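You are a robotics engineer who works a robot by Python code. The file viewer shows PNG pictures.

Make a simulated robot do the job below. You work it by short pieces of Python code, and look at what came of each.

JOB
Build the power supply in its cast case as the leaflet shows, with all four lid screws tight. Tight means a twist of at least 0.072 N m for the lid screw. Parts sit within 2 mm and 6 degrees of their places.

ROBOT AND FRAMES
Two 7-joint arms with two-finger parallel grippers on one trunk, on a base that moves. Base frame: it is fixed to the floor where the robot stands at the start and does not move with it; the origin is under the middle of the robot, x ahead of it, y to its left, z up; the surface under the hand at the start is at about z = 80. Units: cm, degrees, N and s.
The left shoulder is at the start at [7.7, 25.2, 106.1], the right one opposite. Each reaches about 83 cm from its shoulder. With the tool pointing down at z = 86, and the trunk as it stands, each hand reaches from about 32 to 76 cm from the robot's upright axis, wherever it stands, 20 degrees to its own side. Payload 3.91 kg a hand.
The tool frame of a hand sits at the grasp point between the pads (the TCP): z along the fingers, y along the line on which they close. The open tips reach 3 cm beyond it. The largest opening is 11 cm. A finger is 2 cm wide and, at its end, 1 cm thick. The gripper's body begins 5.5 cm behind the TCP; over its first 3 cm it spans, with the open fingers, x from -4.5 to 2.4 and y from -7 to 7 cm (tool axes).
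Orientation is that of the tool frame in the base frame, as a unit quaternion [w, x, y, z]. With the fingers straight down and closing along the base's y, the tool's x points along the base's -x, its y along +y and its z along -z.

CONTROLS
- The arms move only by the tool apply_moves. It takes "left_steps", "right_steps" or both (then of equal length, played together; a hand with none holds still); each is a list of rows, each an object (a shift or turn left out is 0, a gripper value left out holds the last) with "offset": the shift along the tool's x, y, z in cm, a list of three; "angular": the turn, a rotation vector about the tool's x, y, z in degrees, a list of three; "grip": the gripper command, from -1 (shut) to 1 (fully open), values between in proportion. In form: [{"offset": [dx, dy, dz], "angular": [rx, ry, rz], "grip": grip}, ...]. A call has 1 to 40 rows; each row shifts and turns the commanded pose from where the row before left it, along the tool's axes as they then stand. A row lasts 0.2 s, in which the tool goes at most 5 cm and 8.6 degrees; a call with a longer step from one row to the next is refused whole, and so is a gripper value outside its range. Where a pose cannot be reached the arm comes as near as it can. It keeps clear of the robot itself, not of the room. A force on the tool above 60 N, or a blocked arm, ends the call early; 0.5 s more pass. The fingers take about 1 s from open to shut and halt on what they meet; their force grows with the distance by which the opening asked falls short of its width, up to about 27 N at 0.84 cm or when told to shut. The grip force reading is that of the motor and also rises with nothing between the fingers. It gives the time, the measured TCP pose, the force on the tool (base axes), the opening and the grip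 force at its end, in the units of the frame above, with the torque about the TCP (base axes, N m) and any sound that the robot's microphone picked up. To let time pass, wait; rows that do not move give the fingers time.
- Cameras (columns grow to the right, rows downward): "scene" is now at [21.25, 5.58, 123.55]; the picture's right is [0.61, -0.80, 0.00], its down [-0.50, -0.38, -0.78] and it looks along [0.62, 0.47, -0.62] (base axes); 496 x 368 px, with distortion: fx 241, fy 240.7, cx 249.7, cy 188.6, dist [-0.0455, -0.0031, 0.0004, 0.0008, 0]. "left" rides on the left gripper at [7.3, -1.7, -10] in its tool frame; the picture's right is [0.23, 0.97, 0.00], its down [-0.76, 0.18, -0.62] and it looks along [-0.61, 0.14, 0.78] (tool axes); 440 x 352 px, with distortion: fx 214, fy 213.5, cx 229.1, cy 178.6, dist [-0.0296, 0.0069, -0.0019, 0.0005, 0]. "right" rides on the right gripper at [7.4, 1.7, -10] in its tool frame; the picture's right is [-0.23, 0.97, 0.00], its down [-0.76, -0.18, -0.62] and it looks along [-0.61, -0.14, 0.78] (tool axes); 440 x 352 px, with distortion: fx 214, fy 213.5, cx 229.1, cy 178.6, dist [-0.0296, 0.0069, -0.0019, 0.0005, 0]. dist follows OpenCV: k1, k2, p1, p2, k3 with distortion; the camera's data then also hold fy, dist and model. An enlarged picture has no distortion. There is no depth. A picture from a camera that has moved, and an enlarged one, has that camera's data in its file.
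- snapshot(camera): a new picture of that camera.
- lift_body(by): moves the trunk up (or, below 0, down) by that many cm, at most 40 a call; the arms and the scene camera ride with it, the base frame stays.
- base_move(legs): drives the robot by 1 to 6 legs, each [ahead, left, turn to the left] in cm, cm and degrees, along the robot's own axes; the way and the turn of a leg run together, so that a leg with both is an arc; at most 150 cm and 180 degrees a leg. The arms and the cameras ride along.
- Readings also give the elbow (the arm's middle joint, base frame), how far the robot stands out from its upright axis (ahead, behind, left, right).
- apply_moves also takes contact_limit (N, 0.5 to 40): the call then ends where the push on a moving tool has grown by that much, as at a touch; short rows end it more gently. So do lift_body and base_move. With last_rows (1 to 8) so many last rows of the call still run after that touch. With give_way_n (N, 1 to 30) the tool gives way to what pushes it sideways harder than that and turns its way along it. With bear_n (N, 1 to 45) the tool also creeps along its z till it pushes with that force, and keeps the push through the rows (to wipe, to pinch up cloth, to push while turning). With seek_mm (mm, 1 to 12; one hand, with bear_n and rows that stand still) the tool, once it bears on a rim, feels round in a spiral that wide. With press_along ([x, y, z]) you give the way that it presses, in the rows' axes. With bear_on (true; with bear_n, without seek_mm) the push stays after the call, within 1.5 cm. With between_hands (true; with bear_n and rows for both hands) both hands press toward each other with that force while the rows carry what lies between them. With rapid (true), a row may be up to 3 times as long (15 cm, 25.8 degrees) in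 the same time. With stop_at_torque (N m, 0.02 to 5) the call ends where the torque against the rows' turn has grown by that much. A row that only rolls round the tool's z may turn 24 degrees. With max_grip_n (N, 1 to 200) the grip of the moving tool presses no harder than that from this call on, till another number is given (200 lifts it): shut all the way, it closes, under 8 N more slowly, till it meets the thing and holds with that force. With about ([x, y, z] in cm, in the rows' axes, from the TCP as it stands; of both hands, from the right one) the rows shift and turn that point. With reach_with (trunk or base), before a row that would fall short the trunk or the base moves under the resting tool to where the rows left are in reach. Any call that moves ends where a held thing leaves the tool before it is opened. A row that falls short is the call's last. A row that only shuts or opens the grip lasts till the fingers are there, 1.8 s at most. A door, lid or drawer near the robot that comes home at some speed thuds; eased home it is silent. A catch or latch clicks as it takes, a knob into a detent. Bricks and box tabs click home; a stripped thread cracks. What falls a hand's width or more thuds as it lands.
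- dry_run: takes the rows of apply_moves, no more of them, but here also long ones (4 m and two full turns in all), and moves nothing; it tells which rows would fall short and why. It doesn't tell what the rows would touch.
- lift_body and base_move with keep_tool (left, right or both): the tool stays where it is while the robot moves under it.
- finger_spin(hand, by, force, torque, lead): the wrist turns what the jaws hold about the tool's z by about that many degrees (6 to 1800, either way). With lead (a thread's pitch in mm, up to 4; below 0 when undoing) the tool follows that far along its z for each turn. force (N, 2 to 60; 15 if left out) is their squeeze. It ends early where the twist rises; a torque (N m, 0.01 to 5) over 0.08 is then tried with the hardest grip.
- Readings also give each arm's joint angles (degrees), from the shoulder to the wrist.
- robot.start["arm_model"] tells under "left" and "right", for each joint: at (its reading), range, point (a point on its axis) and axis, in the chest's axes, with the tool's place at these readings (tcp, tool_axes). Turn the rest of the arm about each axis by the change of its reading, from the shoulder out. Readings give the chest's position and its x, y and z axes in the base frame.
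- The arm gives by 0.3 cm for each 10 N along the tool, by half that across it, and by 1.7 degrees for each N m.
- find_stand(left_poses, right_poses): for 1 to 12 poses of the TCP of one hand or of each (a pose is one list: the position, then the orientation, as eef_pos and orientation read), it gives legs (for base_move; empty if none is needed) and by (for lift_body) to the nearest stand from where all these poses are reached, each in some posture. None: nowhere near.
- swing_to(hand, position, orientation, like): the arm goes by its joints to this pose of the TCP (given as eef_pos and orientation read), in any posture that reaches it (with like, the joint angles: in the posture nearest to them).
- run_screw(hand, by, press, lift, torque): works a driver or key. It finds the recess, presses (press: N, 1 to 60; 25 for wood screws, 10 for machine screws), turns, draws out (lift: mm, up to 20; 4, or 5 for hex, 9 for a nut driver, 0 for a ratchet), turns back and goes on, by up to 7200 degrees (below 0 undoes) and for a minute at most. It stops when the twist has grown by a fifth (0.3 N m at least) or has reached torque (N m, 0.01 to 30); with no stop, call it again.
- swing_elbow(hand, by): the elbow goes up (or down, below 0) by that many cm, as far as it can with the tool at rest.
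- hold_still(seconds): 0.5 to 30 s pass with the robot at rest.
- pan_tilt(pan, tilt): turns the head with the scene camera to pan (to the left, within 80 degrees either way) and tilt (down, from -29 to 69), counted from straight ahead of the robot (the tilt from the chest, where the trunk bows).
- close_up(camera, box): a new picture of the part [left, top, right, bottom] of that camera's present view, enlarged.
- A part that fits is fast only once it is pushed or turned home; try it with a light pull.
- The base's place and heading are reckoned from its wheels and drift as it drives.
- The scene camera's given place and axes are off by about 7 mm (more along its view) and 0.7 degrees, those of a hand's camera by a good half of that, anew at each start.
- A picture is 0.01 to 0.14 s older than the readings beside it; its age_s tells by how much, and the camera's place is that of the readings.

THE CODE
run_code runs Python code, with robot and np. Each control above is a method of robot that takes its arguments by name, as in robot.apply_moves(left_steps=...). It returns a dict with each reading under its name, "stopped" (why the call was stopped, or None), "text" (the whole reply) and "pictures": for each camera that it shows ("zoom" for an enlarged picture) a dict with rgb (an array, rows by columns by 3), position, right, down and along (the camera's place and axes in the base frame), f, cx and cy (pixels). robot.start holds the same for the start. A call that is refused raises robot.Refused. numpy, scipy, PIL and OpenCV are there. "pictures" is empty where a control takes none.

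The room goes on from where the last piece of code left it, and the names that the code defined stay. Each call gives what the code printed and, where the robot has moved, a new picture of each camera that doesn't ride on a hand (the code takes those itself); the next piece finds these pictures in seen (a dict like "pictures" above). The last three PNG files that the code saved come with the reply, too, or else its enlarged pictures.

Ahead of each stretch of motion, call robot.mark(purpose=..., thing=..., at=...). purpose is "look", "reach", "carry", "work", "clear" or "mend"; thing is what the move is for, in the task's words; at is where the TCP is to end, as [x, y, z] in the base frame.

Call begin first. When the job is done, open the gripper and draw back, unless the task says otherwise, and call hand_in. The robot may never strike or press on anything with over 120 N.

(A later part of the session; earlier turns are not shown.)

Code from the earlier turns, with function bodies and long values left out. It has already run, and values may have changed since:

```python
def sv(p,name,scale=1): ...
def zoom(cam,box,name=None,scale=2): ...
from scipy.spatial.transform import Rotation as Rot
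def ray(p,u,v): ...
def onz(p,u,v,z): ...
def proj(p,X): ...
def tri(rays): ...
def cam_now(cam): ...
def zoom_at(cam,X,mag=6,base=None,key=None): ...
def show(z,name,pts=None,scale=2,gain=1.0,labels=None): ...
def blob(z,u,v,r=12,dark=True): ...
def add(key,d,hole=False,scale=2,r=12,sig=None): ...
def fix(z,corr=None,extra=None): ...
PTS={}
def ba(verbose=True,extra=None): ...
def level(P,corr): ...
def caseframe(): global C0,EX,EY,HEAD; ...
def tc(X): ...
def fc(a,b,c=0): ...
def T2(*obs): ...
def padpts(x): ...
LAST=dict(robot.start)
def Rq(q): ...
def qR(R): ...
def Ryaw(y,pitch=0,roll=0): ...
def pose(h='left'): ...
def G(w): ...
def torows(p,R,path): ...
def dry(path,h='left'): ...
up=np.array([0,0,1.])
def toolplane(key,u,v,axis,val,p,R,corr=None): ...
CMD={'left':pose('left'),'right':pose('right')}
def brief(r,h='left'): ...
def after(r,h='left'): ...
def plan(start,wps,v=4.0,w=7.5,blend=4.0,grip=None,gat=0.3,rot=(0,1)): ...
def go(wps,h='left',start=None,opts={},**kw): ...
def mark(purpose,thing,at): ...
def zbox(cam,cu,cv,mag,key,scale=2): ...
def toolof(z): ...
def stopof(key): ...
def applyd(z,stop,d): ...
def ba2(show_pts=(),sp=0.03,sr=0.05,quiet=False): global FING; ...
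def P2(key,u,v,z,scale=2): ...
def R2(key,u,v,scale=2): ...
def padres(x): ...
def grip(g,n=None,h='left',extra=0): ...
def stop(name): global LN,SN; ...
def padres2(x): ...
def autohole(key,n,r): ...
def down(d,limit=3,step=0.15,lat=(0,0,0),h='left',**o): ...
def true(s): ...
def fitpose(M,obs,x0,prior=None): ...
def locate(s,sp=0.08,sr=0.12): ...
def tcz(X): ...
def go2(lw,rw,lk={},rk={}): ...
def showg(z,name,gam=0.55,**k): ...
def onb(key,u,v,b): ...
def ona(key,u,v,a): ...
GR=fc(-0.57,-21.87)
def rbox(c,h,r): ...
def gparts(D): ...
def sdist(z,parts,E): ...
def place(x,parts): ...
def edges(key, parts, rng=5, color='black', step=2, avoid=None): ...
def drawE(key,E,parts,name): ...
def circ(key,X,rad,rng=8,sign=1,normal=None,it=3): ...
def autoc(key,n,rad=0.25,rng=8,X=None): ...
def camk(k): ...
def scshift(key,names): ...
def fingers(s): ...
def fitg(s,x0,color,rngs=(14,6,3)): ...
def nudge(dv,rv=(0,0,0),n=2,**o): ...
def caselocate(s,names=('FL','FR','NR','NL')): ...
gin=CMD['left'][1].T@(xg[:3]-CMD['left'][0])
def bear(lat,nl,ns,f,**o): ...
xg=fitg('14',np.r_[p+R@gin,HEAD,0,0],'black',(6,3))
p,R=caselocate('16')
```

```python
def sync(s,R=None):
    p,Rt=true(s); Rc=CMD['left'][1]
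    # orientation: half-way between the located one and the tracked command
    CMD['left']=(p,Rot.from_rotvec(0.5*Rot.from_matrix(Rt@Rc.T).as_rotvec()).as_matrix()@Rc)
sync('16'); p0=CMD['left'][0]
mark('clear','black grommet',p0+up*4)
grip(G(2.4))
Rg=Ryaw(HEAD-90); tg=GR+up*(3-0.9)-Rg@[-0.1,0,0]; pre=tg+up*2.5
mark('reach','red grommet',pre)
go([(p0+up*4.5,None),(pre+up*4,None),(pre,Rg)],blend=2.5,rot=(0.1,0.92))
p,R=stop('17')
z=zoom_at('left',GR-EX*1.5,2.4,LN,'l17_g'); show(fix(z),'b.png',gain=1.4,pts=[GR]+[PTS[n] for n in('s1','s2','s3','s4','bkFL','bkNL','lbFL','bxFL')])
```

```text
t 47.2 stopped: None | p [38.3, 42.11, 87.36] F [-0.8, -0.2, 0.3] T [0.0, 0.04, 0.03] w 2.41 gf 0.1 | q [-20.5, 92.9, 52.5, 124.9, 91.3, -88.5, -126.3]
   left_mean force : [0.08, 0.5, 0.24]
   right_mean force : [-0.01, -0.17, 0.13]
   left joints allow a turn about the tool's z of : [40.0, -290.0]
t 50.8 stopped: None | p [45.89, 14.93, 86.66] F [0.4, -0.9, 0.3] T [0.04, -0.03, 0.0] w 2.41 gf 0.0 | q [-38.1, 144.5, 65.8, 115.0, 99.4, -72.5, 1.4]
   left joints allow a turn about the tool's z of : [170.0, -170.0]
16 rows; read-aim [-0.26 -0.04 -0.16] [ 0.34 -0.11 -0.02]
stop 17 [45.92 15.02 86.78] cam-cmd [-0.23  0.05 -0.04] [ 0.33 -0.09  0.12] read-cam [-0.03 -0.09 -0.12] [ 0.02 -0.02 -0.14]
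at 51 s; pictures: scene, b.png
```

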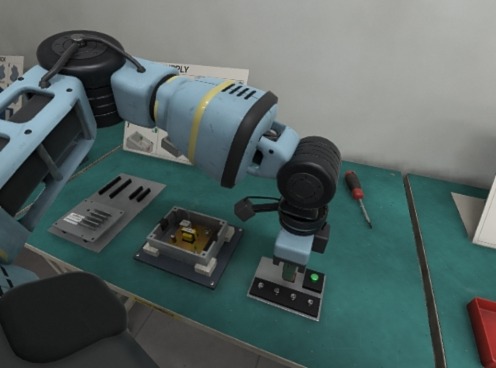

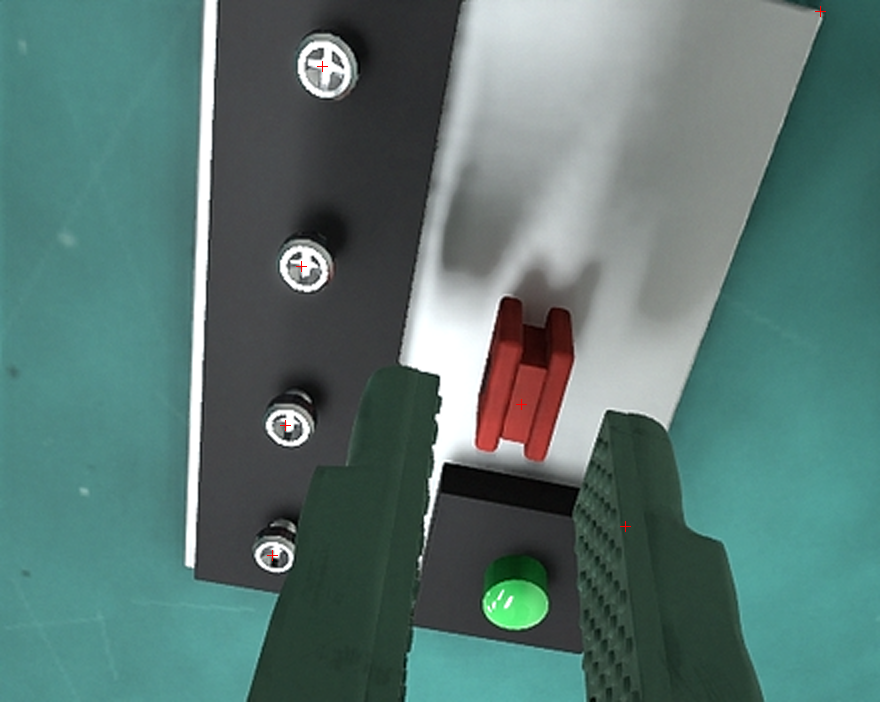

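```python
add('l17_g',dict(s1=(325,69),s2=(304,269),s3=(289,427),s4=(275,556),bkNR=(195,578),lens=(515,605),lbNL=(439,494)),sig=0.6)
p,R=locate('17',sp=0.12); sync('17')
mark('reach','red grommet',tg)
r=go([(tg,Rg)],v=1.2,rot=(0,0.7))
if not r['stopped'] and abs(r['left_ft_force'][2])<3:
    grip(-1,20)
    if 0.9<LAST['left_width']<1.5:
        Rc=Ryaw(HEAD-180); above=fc(0,-6.475,0.9+0.95+3)-Rc@[-0.05,0,0]
        mark('carry','red grommet',above)
        go([(tg+up*7.3,None),(above+up*2,None),(above,Rc)],rot=(0.12,0.9),blend=2.5)
        stop('18'); p,R=caselocate('18')
        zoom_at('left',fc(0,-6.44,0.6),5,LN,'l18_g'); zoom_at('scene',fc(0,-6.44,0.3),7,SN,'s18_g'); scshift('s18_g',['NR','FR'])
        xg=fitg('18',np.r_[p+R@[-0.05,0,2.2],HEAD,0,0],'red')
```

```text
locate 17 [-0.06  0.04  0.03 -0.01 -0.01  0.02] res [0.64 0.55 1.18 0.18 0.57 1.13 2.84] true-cmd [-0.29  0.09 -0.01] [ 0.32 -0.1   0.13]
t 52.3 stopped: None | p [46.0, 14.71, 84.36] F [0.7, -0.4, -0.4] T [-0.01, -0.04, 0.01] w 2.41 gf 0.1 | q [-40.4, 145.5, 63.9, 114.0, 96.8, -70.0, 1.8]
   left joints allow a turn about the tool's z of : [170.0, -170.0]
5 rows; read-aim [-0.15 -0.26  0.04] [ 0.18 -0.14 -0.02]
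t 53.5 stopped: None | p [46.22, 14.62, 84.41] F [0.4, 0.2, -0.6] T [-0.01, 0.02, 0.0] w 1.2 gf 16.7 | q [-40.4, 145.5, 64.0, 113.6, 97.4, -70.0, 1.3]
   left_mean force : [0.03, 0.2, 0.2]
   right_mean force : [-0.06, -0.27, -0.03]
   left joints allow a turn about the tool's z of : [170.0, -170.0]
t 57.2 stopped: None | p [42.18, 29.65, 90.24] F [0.6, 0.1, -0.3] T [0.0, 0.01, 0.0] w 1.2 gf 16.8 | q [-35.3, 115.2, 69.6, 124.9, 97.7, -84.5, -105.2]
   left joints allow a turn about the tool's z of : [60.0, -280.0]
16 rows; read-aim [-0.17 -0.15  0.17] [-0.21 -0.15 -0.15]
stop 18 [42.34 29.68 90.06] cam-cmd [-0.   -0.11 -0.01] [-0.24 -0.07  0.08] read-cam [-0.16 -0.03  0.18] [ 0.03 -0.07 -0.23]
l18_FL FL uv 171.3 167.3 r 0.268 e 0.003 ok
l18_FR FR uv 219.4 180.2 r 0.260 e 0.003 ok
l18_NR NR uv 237.7 174.7 r 0.285 e 0.033 BAD
l18_NL NL uv 226.2 177.3 r 0.273 e 0.003 ok
locate 18 [ 0.07  0.05  0.1  -0.03 -0.15 -0.08] res [0.98 0.71 1.22] true-cmd [ 0.06 -0.07  0.09] [-0.27 -0.22 -0.  ]
scene shift [-0.   -0.01  0.  ] 1
grommet [ 0.02 -6.55  2.75] yaw -0.43463578225215826 [-0.12 -0.59] {'l18_g': 242, 's18_g': 115} med 0.21
in tool [-0.08 -0.02  2.19]
at 57 s; pictures: scene, a.png, b.png
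```

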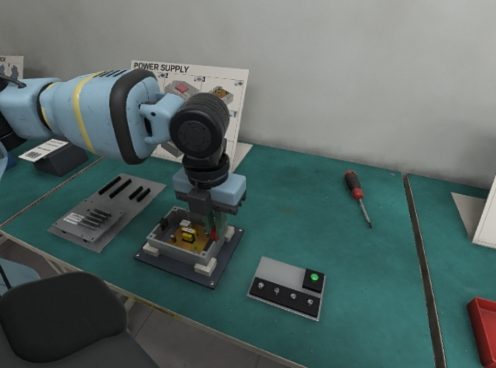

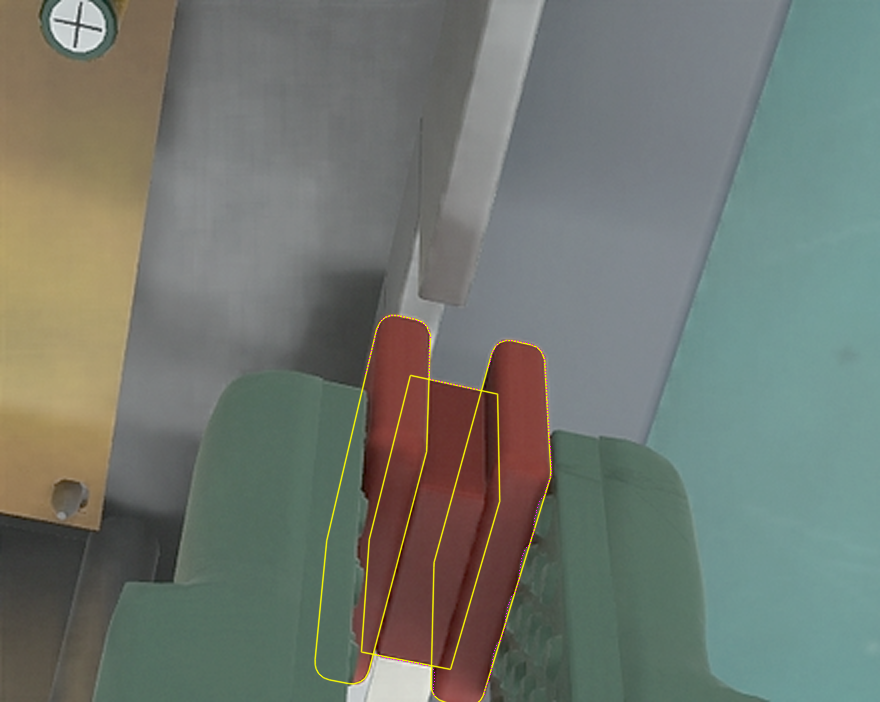

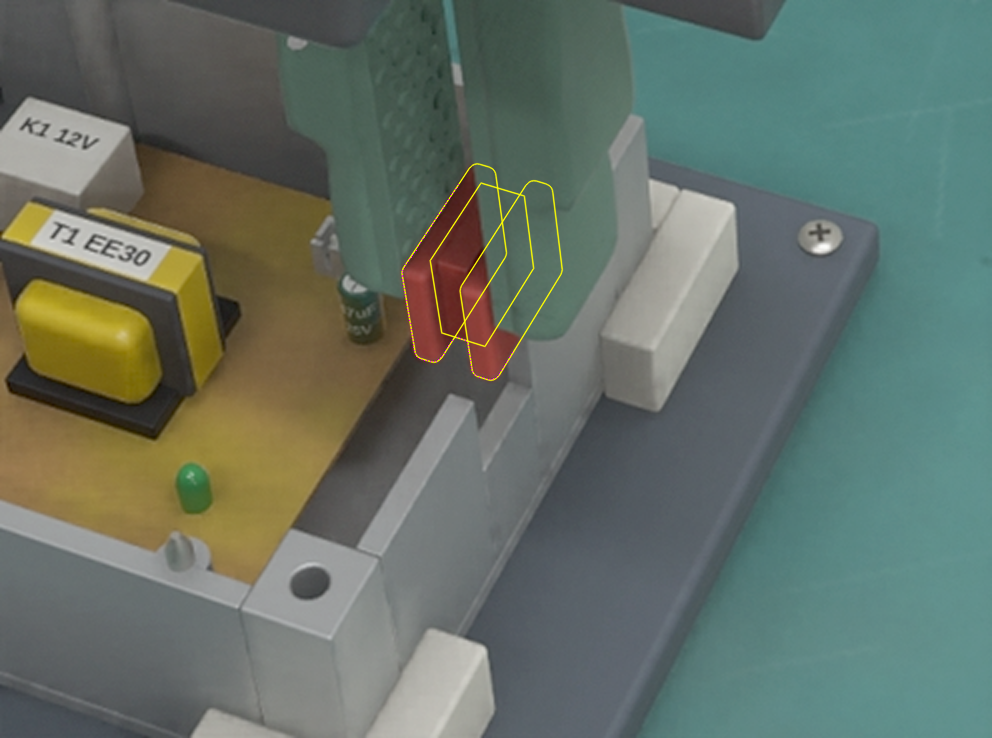

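```python
print('wall',tc(P2('l18_g',418,297,C0[2])),tc(P2('l18_g',463,307,C0[2])),tc(P2('s18_g',448,394,C0[2])),tc(P2('s18_g',474,402,C0[2])))
gin=R.T@(xg[:3]-p); sync('18')
nudge(-0.03*EX+0.075*EY-up*0.78,rv=(0,0,0.2),n=3)
stop('19'); p,R=caselocate('19',('FL','FR','NL'))
zoom_at('left',fc(0,-6.44,0.3),5,LN,'l19_g'); zoom_at('scene',fc(0,-6.44,0.3),7,SN,'s19_g'); scshift('s19_g',['NR'])
xg=fitg('19',np.r_[p+R@gin,HEAD,0,0],'red',(6,3))
```

```text
wall [ 0.8  -6.28  0.  ] [ 0.8  -6.65  0.  ] [-0.82 -6.25  0.  ] [-0.81 -6.66  0.  ]
t 58.1 stopped: None | p [42.35, 29.68, 89.32] F [-0.4, -0.6, -0.7] T [0.02, 0.0, 0.02] w 1.2 gf 16.2 | q [-36.1, 115.3, 68.8, 124.8, 96.7, -83.4, -105.2]
   left joints allow a turn about the tool's z of : [60.0, -280.0]
stop 19 [42.51 29.73 89.24] cam-cmd [ 0.15 -0.07 -0.14] [-0.08  0.03  0.08] read-cam [-0.16 -0.05  0.08] [-0.11 -0.08 -0.18]
l19_FL FL uv 137.3 177.9 r 0.268 e 0.004 ok
l19_FR FR uv 219.9 174.8 r 0.260 e 0.003 ok
l19_NL NL uv 227.2 174.0 r 0.271 e 0.003 ok
locate 19 [ 0.    0.02  0.14 -0.06 -0.12 -0.19] res [1.24 0.88 1.41] true-cmd [ 0.15 -0.04  0.  ] [-0.14 -0.09 -0.11]
scene shift [ 0.01 -0.02  0.  ] 1
grommet [ 0.1  -6.57  1.96] yaw -0.32196843182377677 [-0.43 -0.46] {'l19_g': 256, 's19_g': 115} med 0.21
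in tool [-0.09 -0.01  2.2 ]
at 58 s; pictures: scene, a.png, b.png
```

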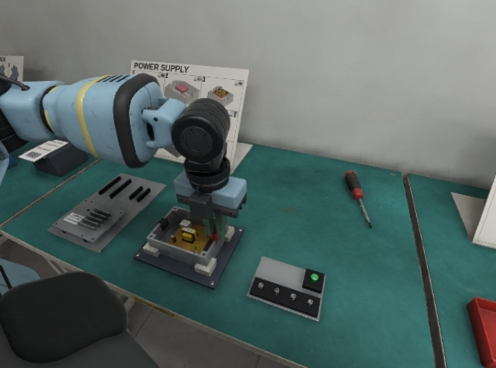

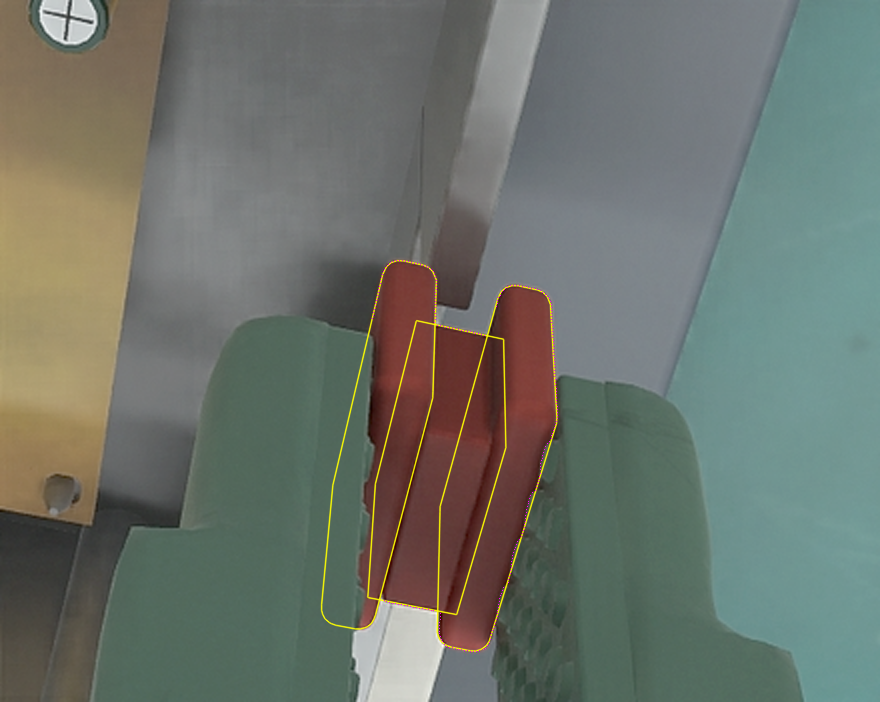

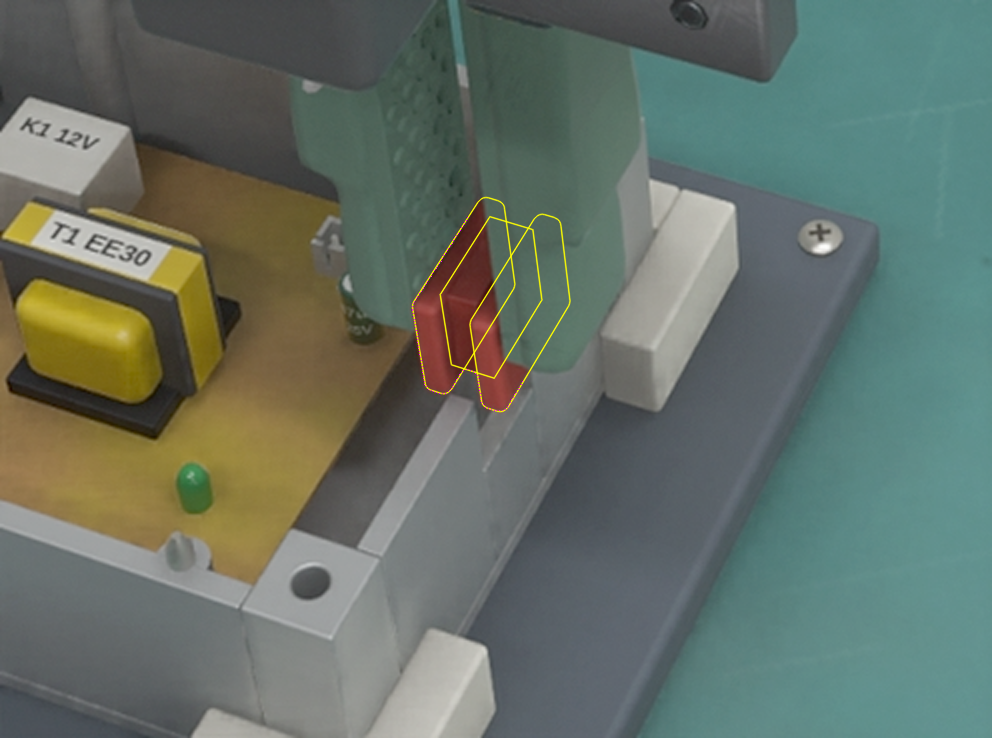

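```python
sync('19')
nudge(-0.12*EX+0.11*EY-up*0.04,n=1)
stop('20'); p,R=caselocate('20',('FL','FR','NL'))
zoom_at('left',fc(0,-6.44,0.3),5,LN,'l20_g'); zoom_at('scene',fc(0,-6.44,0.3),7,SN,'s20_g'); scshift('s20_g',['NR'])
xg=fitg('20',np.r_[p+R@gin,HEAD,0,0],'red',(6,3))
```

```text
t 58.6 stopped: None | p [42.34, 29.63, 89.16] F [-0.6, -0.1, 0.3] T [-0.01, 0.01, 0.02] w 1.2 gf 16.7 | q [-36.1, 115.1, 68.7, 125.1, 96.5, -83.3, -105.0]
   left joints allow a turn about the tool's z of : [60.0, -280.0]
stop 20 [42.33 29.72 89.28] cam-cmd [-0.03 -0.1  -0.05] [-0.03  0.05  0.09] read-cam [ 0.01 -0.09 -0.12] [-0.09 -0.06 -0.13]
l20_FL FL uv 132.9 175.4 r 0.271 e 0.004 ok
l20_FR FR uv 220.4 183.6 r 0.263 e 0.003 ok
l20_NL NL uv 223.7 182.5 r 0.276 e 0.004 ok
locate 20 [ 0.07  0.07 -0.05 -0.08 -0.16 -0.16] res [0.96 0.76 1.18] true-cmd [ 0.04 -0.03 -0.1 ] [-0.11 -0.12 -0.07]
scene shift [ 0.   -0.02  0.  ] 1
grommet [ 0.03 -6.5   1.84] yaw -0.4068946309770922 [-0.22 -0.6 ] {'l20_g': 257, 's20_g': 113} med 0.21
in tool [-0.08 -0.02  2.18]
at 59 s; pictures: scene, a.png, b.png
```

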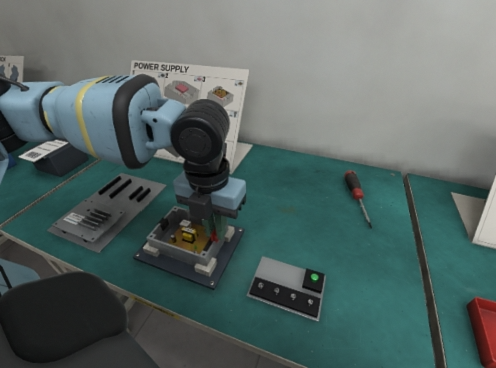

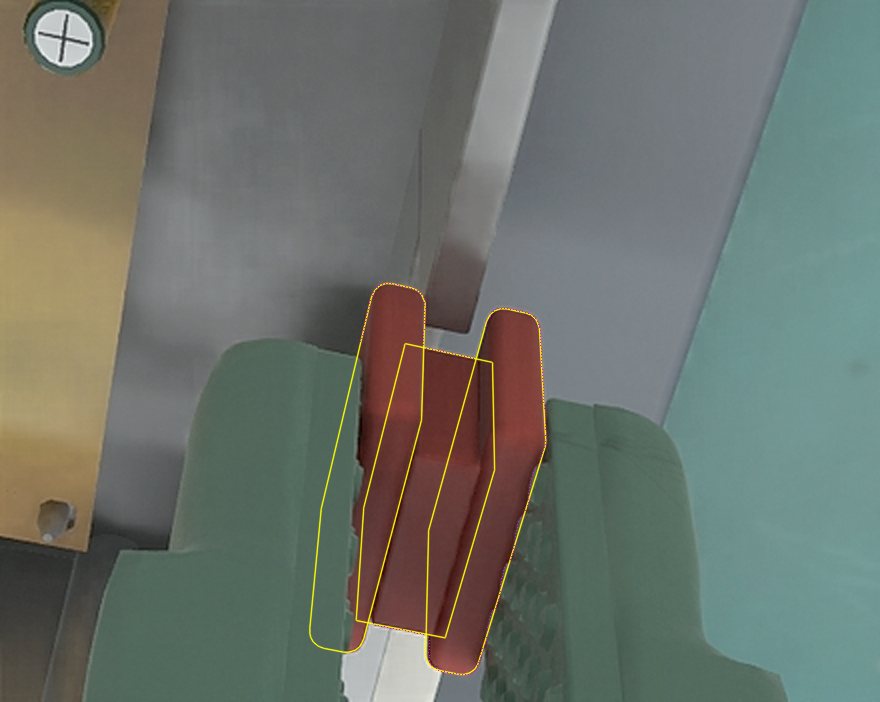

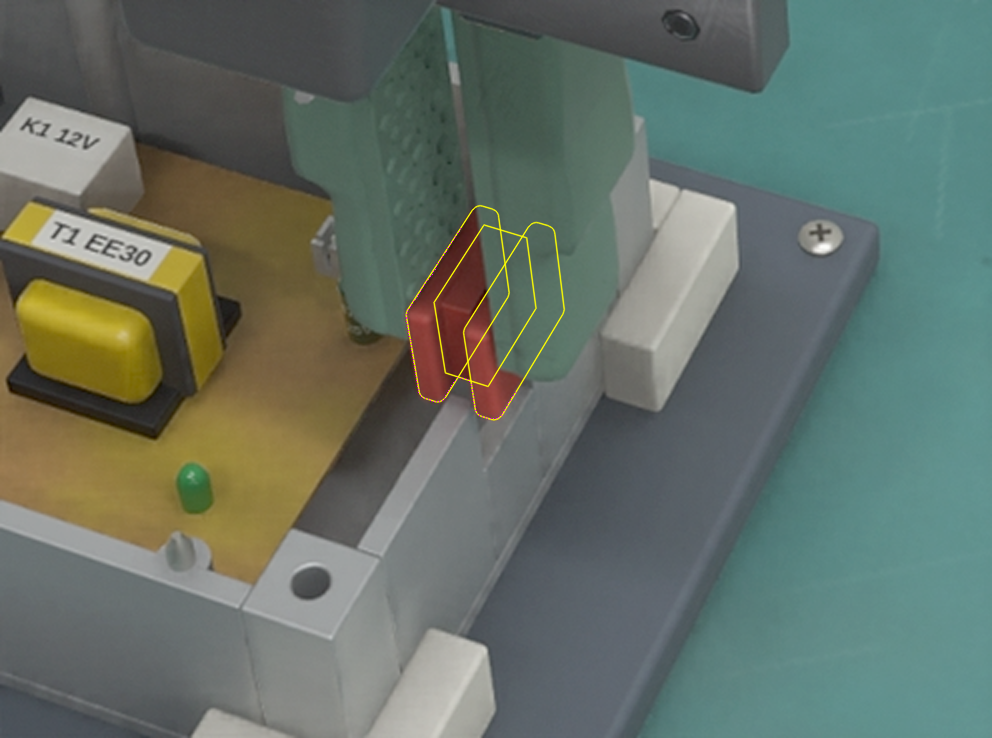

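```python
def insert(lat,d,limit,step=0.18,first=0.02):
    p,R=CMD['left']; n=int(np.ceil(d/step)); p1=p+np.array(lat)-up*first
    path=[(p1,R)]+[(p1-up*d*(i+1)/n,R) for i in range(n)]
    r=robot.apply_moves(left_steps=torows(p,R,path),contact_limit=limit); after(r); q=path[-1][0].copy()
    if r['stopped']: q[2]=pose()[0][2]
    CMD['left']=(q,R); return r
sync('20')
insert(-0.06*EX+0.06*EY,2.3,7)
stop('21'); p,R=caselocate('21',('FL','FR','NL')); print('grommet top',tc(p+R@gin))
showg(zoom_at('left',fc(0,-6.44,-0.3),4,LN,'l21_g'),'a.png',0.7); showg(zoom_at('scene',fc(0,-6.44,0.3),7,SN,'s21_g'),'b.png',0.7)
```

```text
t 60.3 stopped: stopped in row 6 (left hand): the force on the tool changed by as much as was asked; the commanded pose now lies on the row's line, as far along as the tool got | p [42.16, 29.78, 88.97] F [0.5, 1.0, 0.4] T [0.01, 0.0, -0.02] w 1.2 gf 16.6 | q [-36.1, 114.9, 68.2, 125.3, 96.2, -83.0, -105.0]
   left joints allow a turn about the tool's z of : [60.0, -280.0]
   stopped in row 6 (left hand) : the force on the tool changed by as much as was asked; the commanded pose now lies on the row's line, as far along as the tool got
stop 21 [42.28 29.81 88.92] cam-cmd [-0.05 -0.02 -0.05] [ 0.11 -0.    0.13] read-cam [-0.12 -0.03  0.05] [-0.06  0.07 -0.14]
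l21_FL FL uv 124.2 172.2 r 0.269 e 0.005 ok
l21_FR FR uv 220.1 177.4 r 0.260 e 0.003 ok
l21_NL NL uv 224.6 176.5 r 0.272 e 0.004 ok
locate 21 [ 0.02  0.03  0.04 -0.08 -0.09 -0.13] res [1.23 0.87 1.41] true-cmd [-0.03  0.01 -0.02] [ 0.03 -0.09  0.  ]
grommet top [-0.06 -6.41  1.54]
at 60 s; pictures: scene, a.png, b.png
```

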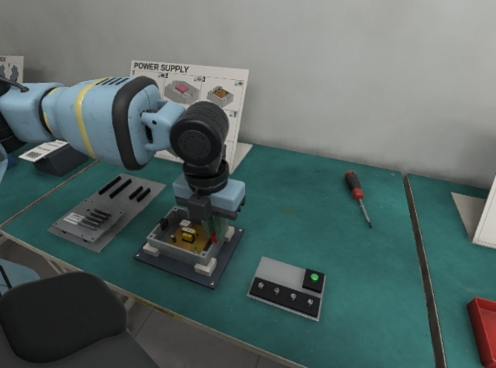

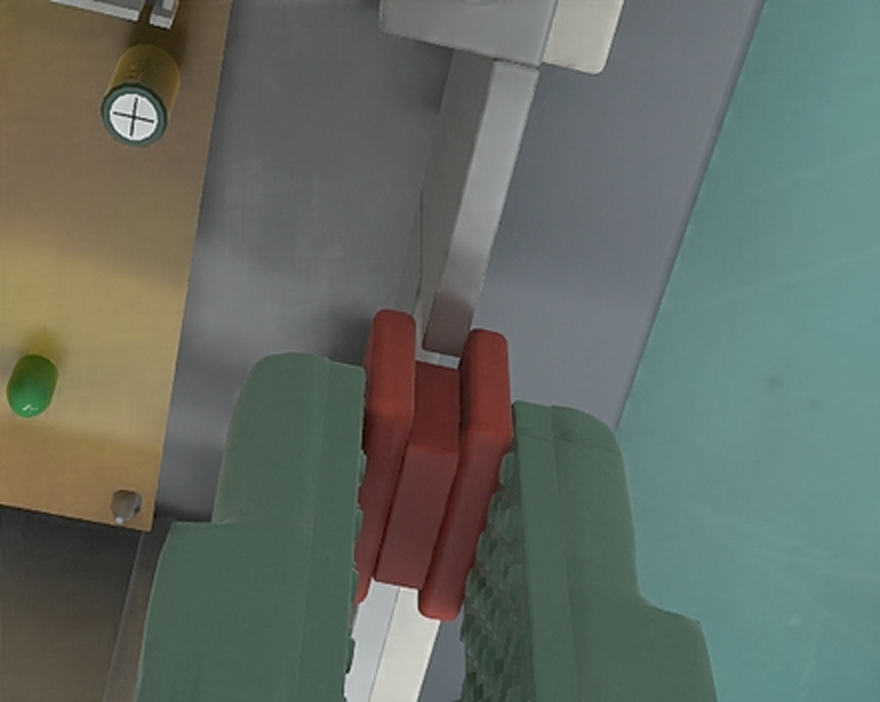

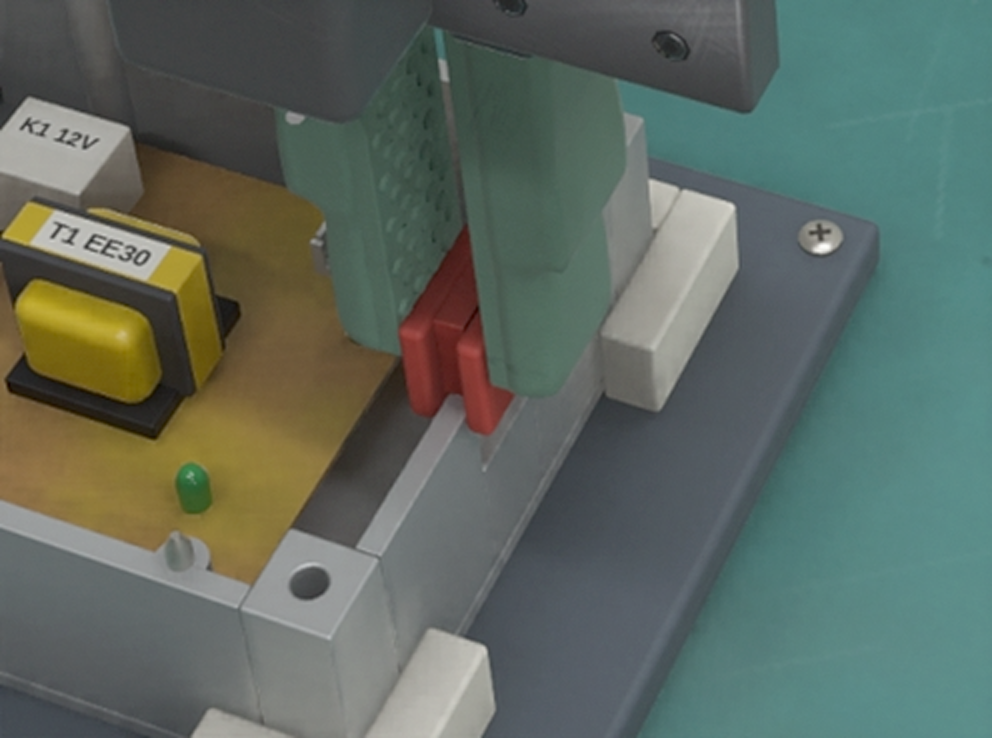

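```python
sync('21'); z0=pose()[0][2]
bear(0.14*EX-0.05*EY,4,4,2.2)
if z0-pose()[0][2]>0.25:
    down(1.7,8,0.2)
stop('22'); p,R=caselocate('22',('FL','FR','NL')); print('grommet top',tc(p+R@gin))
showg(zoom_at('left',fc(0,-6.44,-0.3),4,LN,'l22_g'),'a.png',0.7); showg(zoom_at('scene',fc(0,-6.44,0.3),7,SN,'s22_g'),'b.png',0.7)
```

```text
t 62.1 stopped: None | p [42.24, 29.7, 88.99] F [-1.7, -0.5, -0.5] T [-0.05, 0.05, 0.0] w 1.2 gf 16.5 | q [-36.1, 114.9, 68.2, 125.1, 96.4, -82.9, -105.3]
   left_mean force : [-1.01, -1.32, 2.04]
   right_mean force : [0.04, 0.26, 0.1]
   left joints allow a turn about the tool's z of : [60.0, -280.0]
stop 22 [42.4  29.85 88.86] cam-cmd [-0.04  0.02 -0.13] [-0.06  0.2   0.15] read-cam [-0.16 -0.15  0.13] [-0.04  0.01 -0.16]
l22_FL FL uv 123.7 172.9 r 0.269 e 0.004 ok
l22_FR FR uv 221.3 171.4 r 0.261 e 0.003 ok
l22_NL NL uv 225.8 172.1 r 0.272 e 0.003 ok
locate 22 [-0.07  0.01  0.09 -0.07 -0.09 -0.18] res [1.23 0.91 1.4 ] true-cmd [-0.11  0.03 -0.03] [-0.13  0.11 -0.03]
grommet top [-0.02 -6.41  1.55]
at 62 s; pictures: scene, a.png, b.png
```

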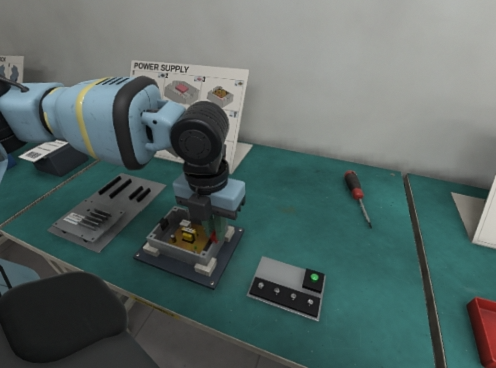

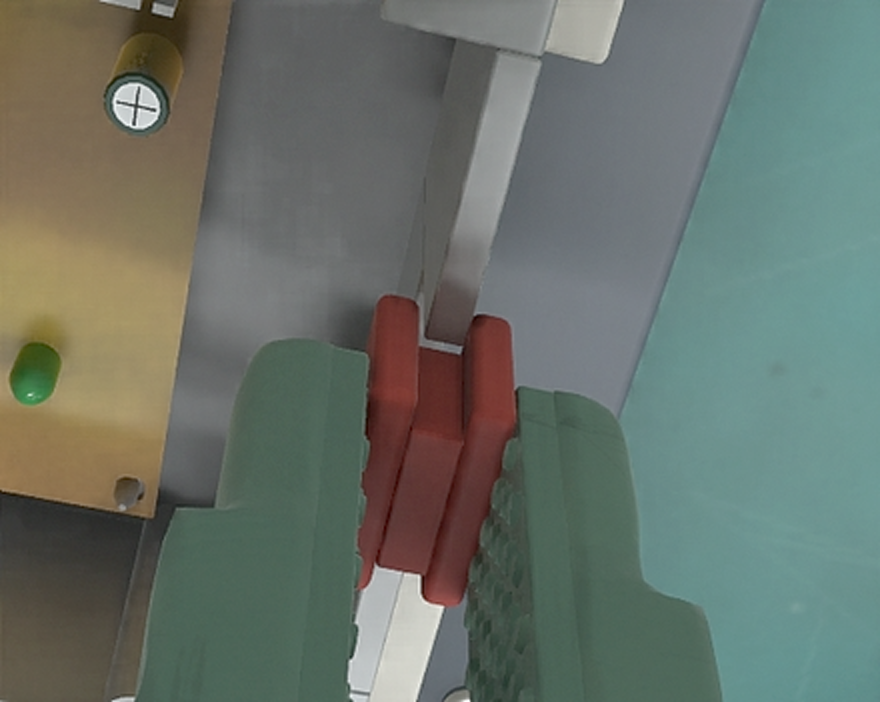

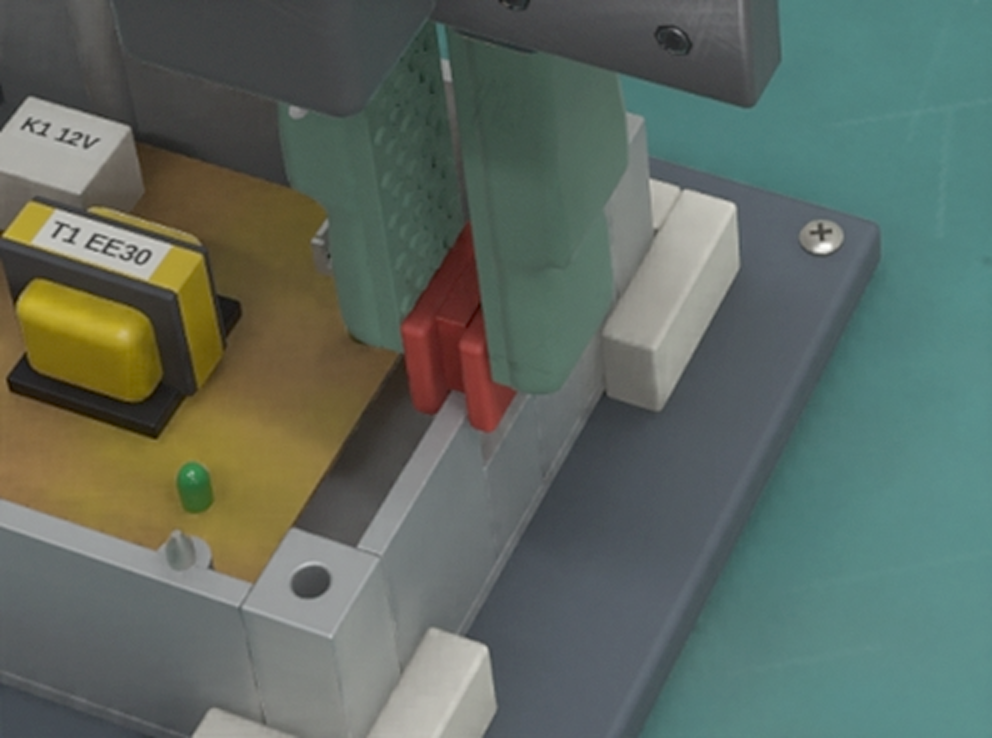

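```python
z0=pose()[0][2]
bear(0.07*EX-0.02*EY,2,6,2.0)
if z0-pose()[0][2]>0.2:
    down(1.7,8,0.2)
stop('23'); p,R=caselocate('23',('FL','FR','NL')); print('grommet top',tc(p+R@gin))
showg(zoom_at('left',fc(0,-6.44,-0.3),4,LN,'l23_g'),'a.png',0.7); showg(zoom_at('scene',fc(0,-6.44,0.3),7,SN,'s23_g'),'b.png',0.7)
```

```text
t 64.0 stopped: None | p [42.43, 29.82, 88.31] F [0.7, 0.4, 0.6] T [-0.01, -0.05, 0.02] w 1.2 gf 16.5 | q [-36.6, 115.0, 67.6, 125.1, 95.5, -82.2, -105.1]
   left_mean force : [-0.11, -0.36, 0.21]
   right_mean force : [-0.14, 0.07, -0.19]
   left joints allow a turn about the tool's z of : [60.0, -280.0]
t 66.2 stopped: stopped in row 9 (left hand): the force on the tool changed by as much as was asked; the commanded pose now lies on the row's line, as far along as the tool got | p [42.22, 29.77, 87.34] F [-1.9, -0.7, -1.1] T [-0.04, 0.08, -0.01] w 1.2 gf 16.3 | q [-37.3, 115.2, 66.5, 125.0, 94.5, -80.9, -105.1]
   left joints allow a turn about the tool's z of : [60.0, -270.0]
   stopped in row 9 (left hand) : the force on the tool changed by as much as was asked; the commanded pose now lies on the row's line, as far along as the tool got
stop 23 [42.41 29.74 87.24] cam-cmd [-0.1  -0.09 -0.1 ] [-0.05  0.22  0.07] read-cam [-0.19  0.03  0.1 ] [-0.04 -0.01 -0.09]
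l23_FR FR uv 226.0 176.0 r 0.259 e 0.003 ok
l23_NL NL uv 219.3 174.0 r 0.268 e 0.003 ok
locate 23 [-0.03  0.11  0.1   0.03  0.01 -0.21] res [0.04 0.08] true-cmd [-0.13  0.02 -0.  ] [-0.03  0.23 -0.14]
grommet top [ 0.02 -6.43 -0.07]
at 66 s; pictures: scene, a.png, b.png
```

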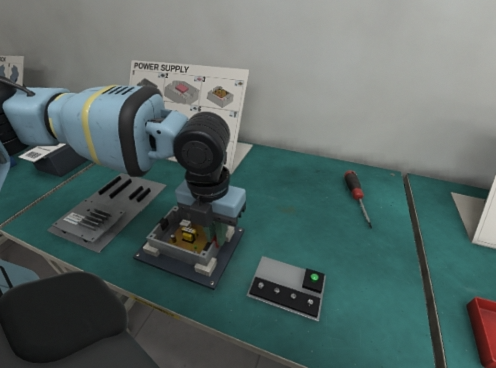

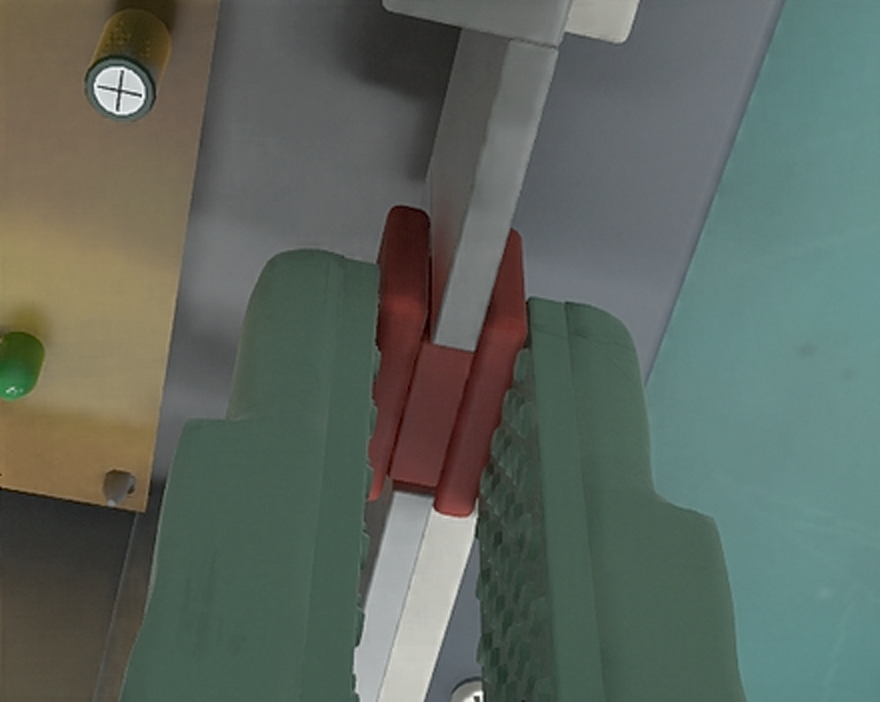

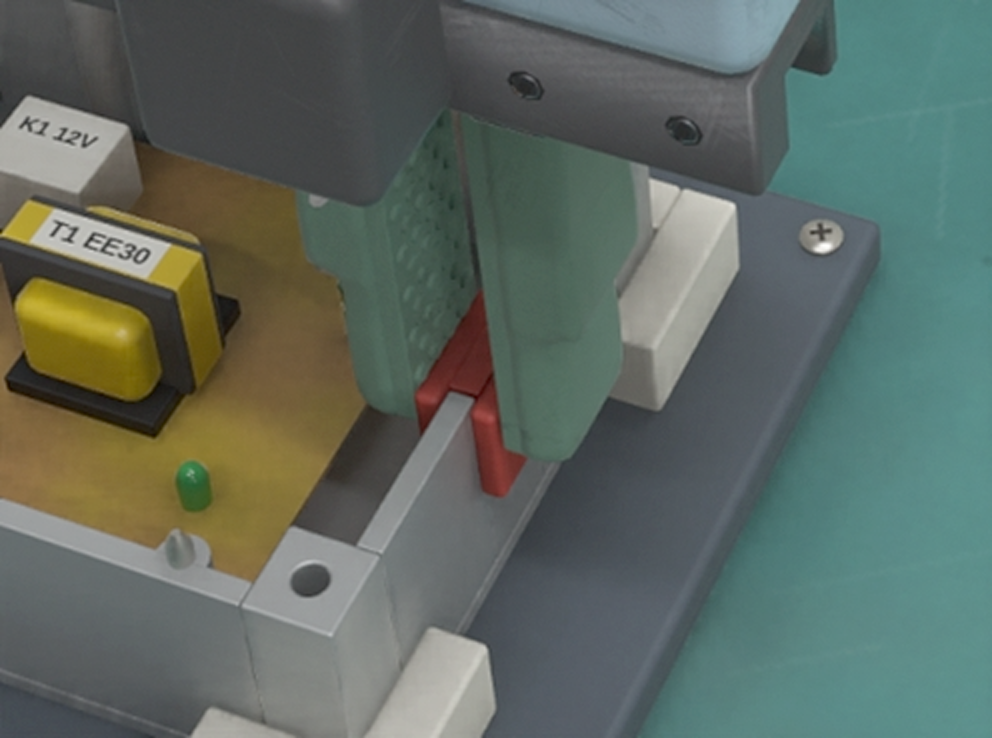

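```python
LC=np.mean([PTS[n] for n in('lNL','lNR','lFL','lFR')],0); a=PTS['lFL']+PTS['lFR']-PTS['lNL']-PTS['lNR']; b=PTS['lFL']+PTS['lNL']-PTS['lFR']-PTS['lNR']
LH=np.degrees(np.arctan2(a[1]-b[0],a[0]+b[1])); RL=Rot.from_euler('Z',LH,degrees=True).as_matrix(); print(LC,LH)
LM={n:RL.T@(PTS[n]-LC) for n in('lNL','lNR','lFL','lFR','lpN','lpF','lLens')}
for n in LM: print(n,LM[n])
for nm,ob in [('f1 L near',[('l6_lid',254,279),('l0_lid',475,294)]),('f1 R near',[('l6_lid',337,552),('l0_lid',236,308)]),('f5 L far',[('l6_lid',620,350),('l0_lid',402,501)]),('f5 R far',[('l6_lid',650,603),('l0_lid',188,514)]),('corner FR',[('l6_lid',818,662),('l0_lid',79,585)])]:
    X,e=T2(*ob); print(nm,RL.T@(X-LC),e)
X=P2('l1_lid',683,238,LC[2]); o,d=R2('l1_lid',653,254); t=((X-o)[:2]@d[:2])/(d[:2]@d[:2]); print('corner',RL.T@(X-LC),'thick',LC[2]-(o+d*t)[2])
for k,n,r_ in[('l1_lid','lpF',.24),('l1_lid','lFL',.29),('l6_lid','lLens',.42)]: print(n,circ(k,PTS[n],r_)[1:])
print('pins',tc(PTS['pinF']),tc(PTS['pinN']))
print('pin dia',np.linalg.norm(P2('l9_a',582,462,C0[2]+.15)-P2('l9_a',637,472,C0[2]+.15)))
g=LC+RL@[0,-1.2,0]+up*3.25; t=fc(0,1.2,0.4+3.25)
for y,s in((-90,1),(90,-1),(-90,-1),(-270,1)):
    print(y,s); dry([(CMD['left'][0]+up*5,Ryaw(HEAD-180)),((g+t)/2+up*6,Ryaw(HEAD+(y-180)/2)),(g+up*4,Ryaw(LH+y)),(g,Ryaw(LH+y)),(g+up*7,Ryaw(LH+y)),((g+t)/2+up*6,Ryaw(HEAD+y+s*90)),(t+up*3,Ryaw(HEAD+y+s*180)),(t,Ryaw(HEAD+y+s*180))])
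```

```text
[29.67 59.8  82.02] 16.71994673818399
lNL [-4.28  5.97  0.  ]
lNR [-4.29 -5.98  0.  ]
lFL [ 4.29  5.98 -0.  ]
lFR [ 4.28 -5.98  0.  ]
lpN [-4.59 -2.99  0.  ]
lpF [ 4.59  4.19 -0.  ]
lLens [1.98 2.36 0.03]
f1 L near [-2.49  0.38  1.05] [0.02 0.02]
f1 R near [-2.51 -4.83  1.02] [0.01 0.01]
f5 L far [2.52 0.35 1.03] [0.01 0.01]
f5 R far [ 2.53 -4.78  1.05] [0.01 0.01]
corner FR [ 4.99 -6.66 -0.03] [0. 0.]
corner [5.01 6.67 0.  ] thick 0.3725815554729621
lpF (np.float64(0.23011532895744577), np.float64(0.00038700288774129454))
lFL (np.float64(0.28424721955485477), np.float64(0.0017746194054081565))
lLens (np.float64(0.41821404990271394), np.float64(0.0048087219765085565))
pins [4.61 2.98 0.55] [-4.58 -4.2   0.53]
pin dia 0.4225155601681656
-90 1
every row is in reach
90 -1
every row is in reach
-90 -1
left hand would fall short: row 7, 8 (row 7: joint 7 at its end (1 is at the shoulder); short by 5.8 cm and 44.0 degrees; another posture of the arm reaches the last pose; with reach_with the robot looks for a place from which the rows are in reach)
-270 1
left hand would fall short: row 2, 3, 4, 5, 6 (row 2: joint 7 at its end (1 is at the shoulder); short by 2.2 cm and 5.0 degrees; another posture of the arm reaches the last pose; with reach_with the robot looks for a place from which the rows are in reach)
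at 66 s; pictures: scene
```

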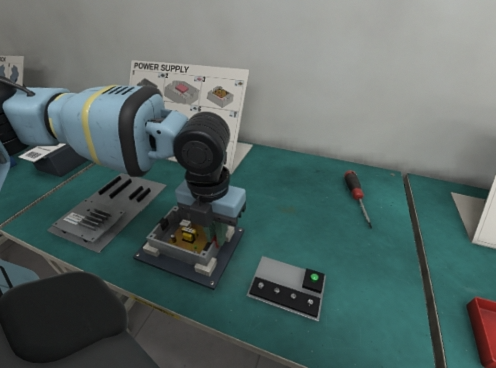

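```python
sync('23'); p0=CMD['left'][0]
mark('clear','red grommet',p0+up*4)
grip(G(2.2))
Rl=Ryaw(LH-90); tl=LC+RL@[0,-0.7,0]+up*3.22-Rl@[-0.1,0,0]; pre=tl+up*3
mark('reach','lid',pre)
go([(p0+up*4.5,None),(pre+up*3.3,None),(pre,Rl)],blend=2.5,rot=(0.1,0.92),grip=G(6.4),gat=0.2)
p,R=stop('24')
z=zoom_at('left',LC,1.3,LN,'l24_lid'); show(fix(z),'a.png',gain=1.2,pts=[PTS[n] for n in LM])
z=zoom_at('scene',fc(0,0,-1),4.6,SN,'s24_case'); show(z,'b.png',gain=1.3)
for n,r_ in(('lNL',.28),('lFL',.28),('lpF',.23),('lLens',.42)):
    zoom_at('left',PTS[n],3,fix(LN),'l24_'+n); autoc('l24_'+n,n,r_)
p,R=locate('24',sp=0.12)
```

```text
t 67.2 stopped: None | p [42.37, 29.89, 87.29] F [0.4, 0.1, -0.8] T [-0.01, -0.02, -0.03] w 2.21 gf 0.0 | q [-37.4, 115.3, 66.4, 124.8, 94.4, -80.8, -105.2]
   left_mean force : [-0.5, -0.1, 0.17]
   right_mean force : [0.13, -0.19, 0.05]
   left joints allow a turn about the tool's z of : [60.0, -270.0]
t 70.9 stopped: None | p [29.77, 59.18, 88.31] F [-0.5, 0.1, 0.0] T [0.01, -0.02, 0.01] w 6.44 gf 0.0 | q [-27.2, 68.1, 71.4, 112.7, 83.5, -103.6, -71.4]
   left joints allow a turn about the tool's z of : [100.0, -240.0]
16 rows; read-aim [-0.08 -0.05  0.07] [0.14 0.18 0.02]
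stop 24 [29.86 59.26 88.22] cam-cmd [ 0.01  0.03 -0.02] [0.25 0.07 0.17] read-cam [-0.09 -0.08  0.09] [-0.11  0.12 -0.14]
l24_lNL lNL uv 222.6 89.0 r 0.284 e 0.003 ok
l24_lFL lFL uv 217.6 173.7 r 0.288 e 0.007 ok
l24_lpF lpF uv 217.7 173.8 r 0.232 e 0.007 ok
l24_lLens lLens uv 220.6 172.0 r 0.419 e 0.000 ok
locate 24 [ 0.02 -0.08  0.09 -0.02 -0.02  0.03] res [0.69 0.76 0.94 3.33] true-cmd [ 0.03 -0.05  0.07] [0.23 0.05 0.2 ]
at 71 s; pictures: scene, a.png, b.png
```

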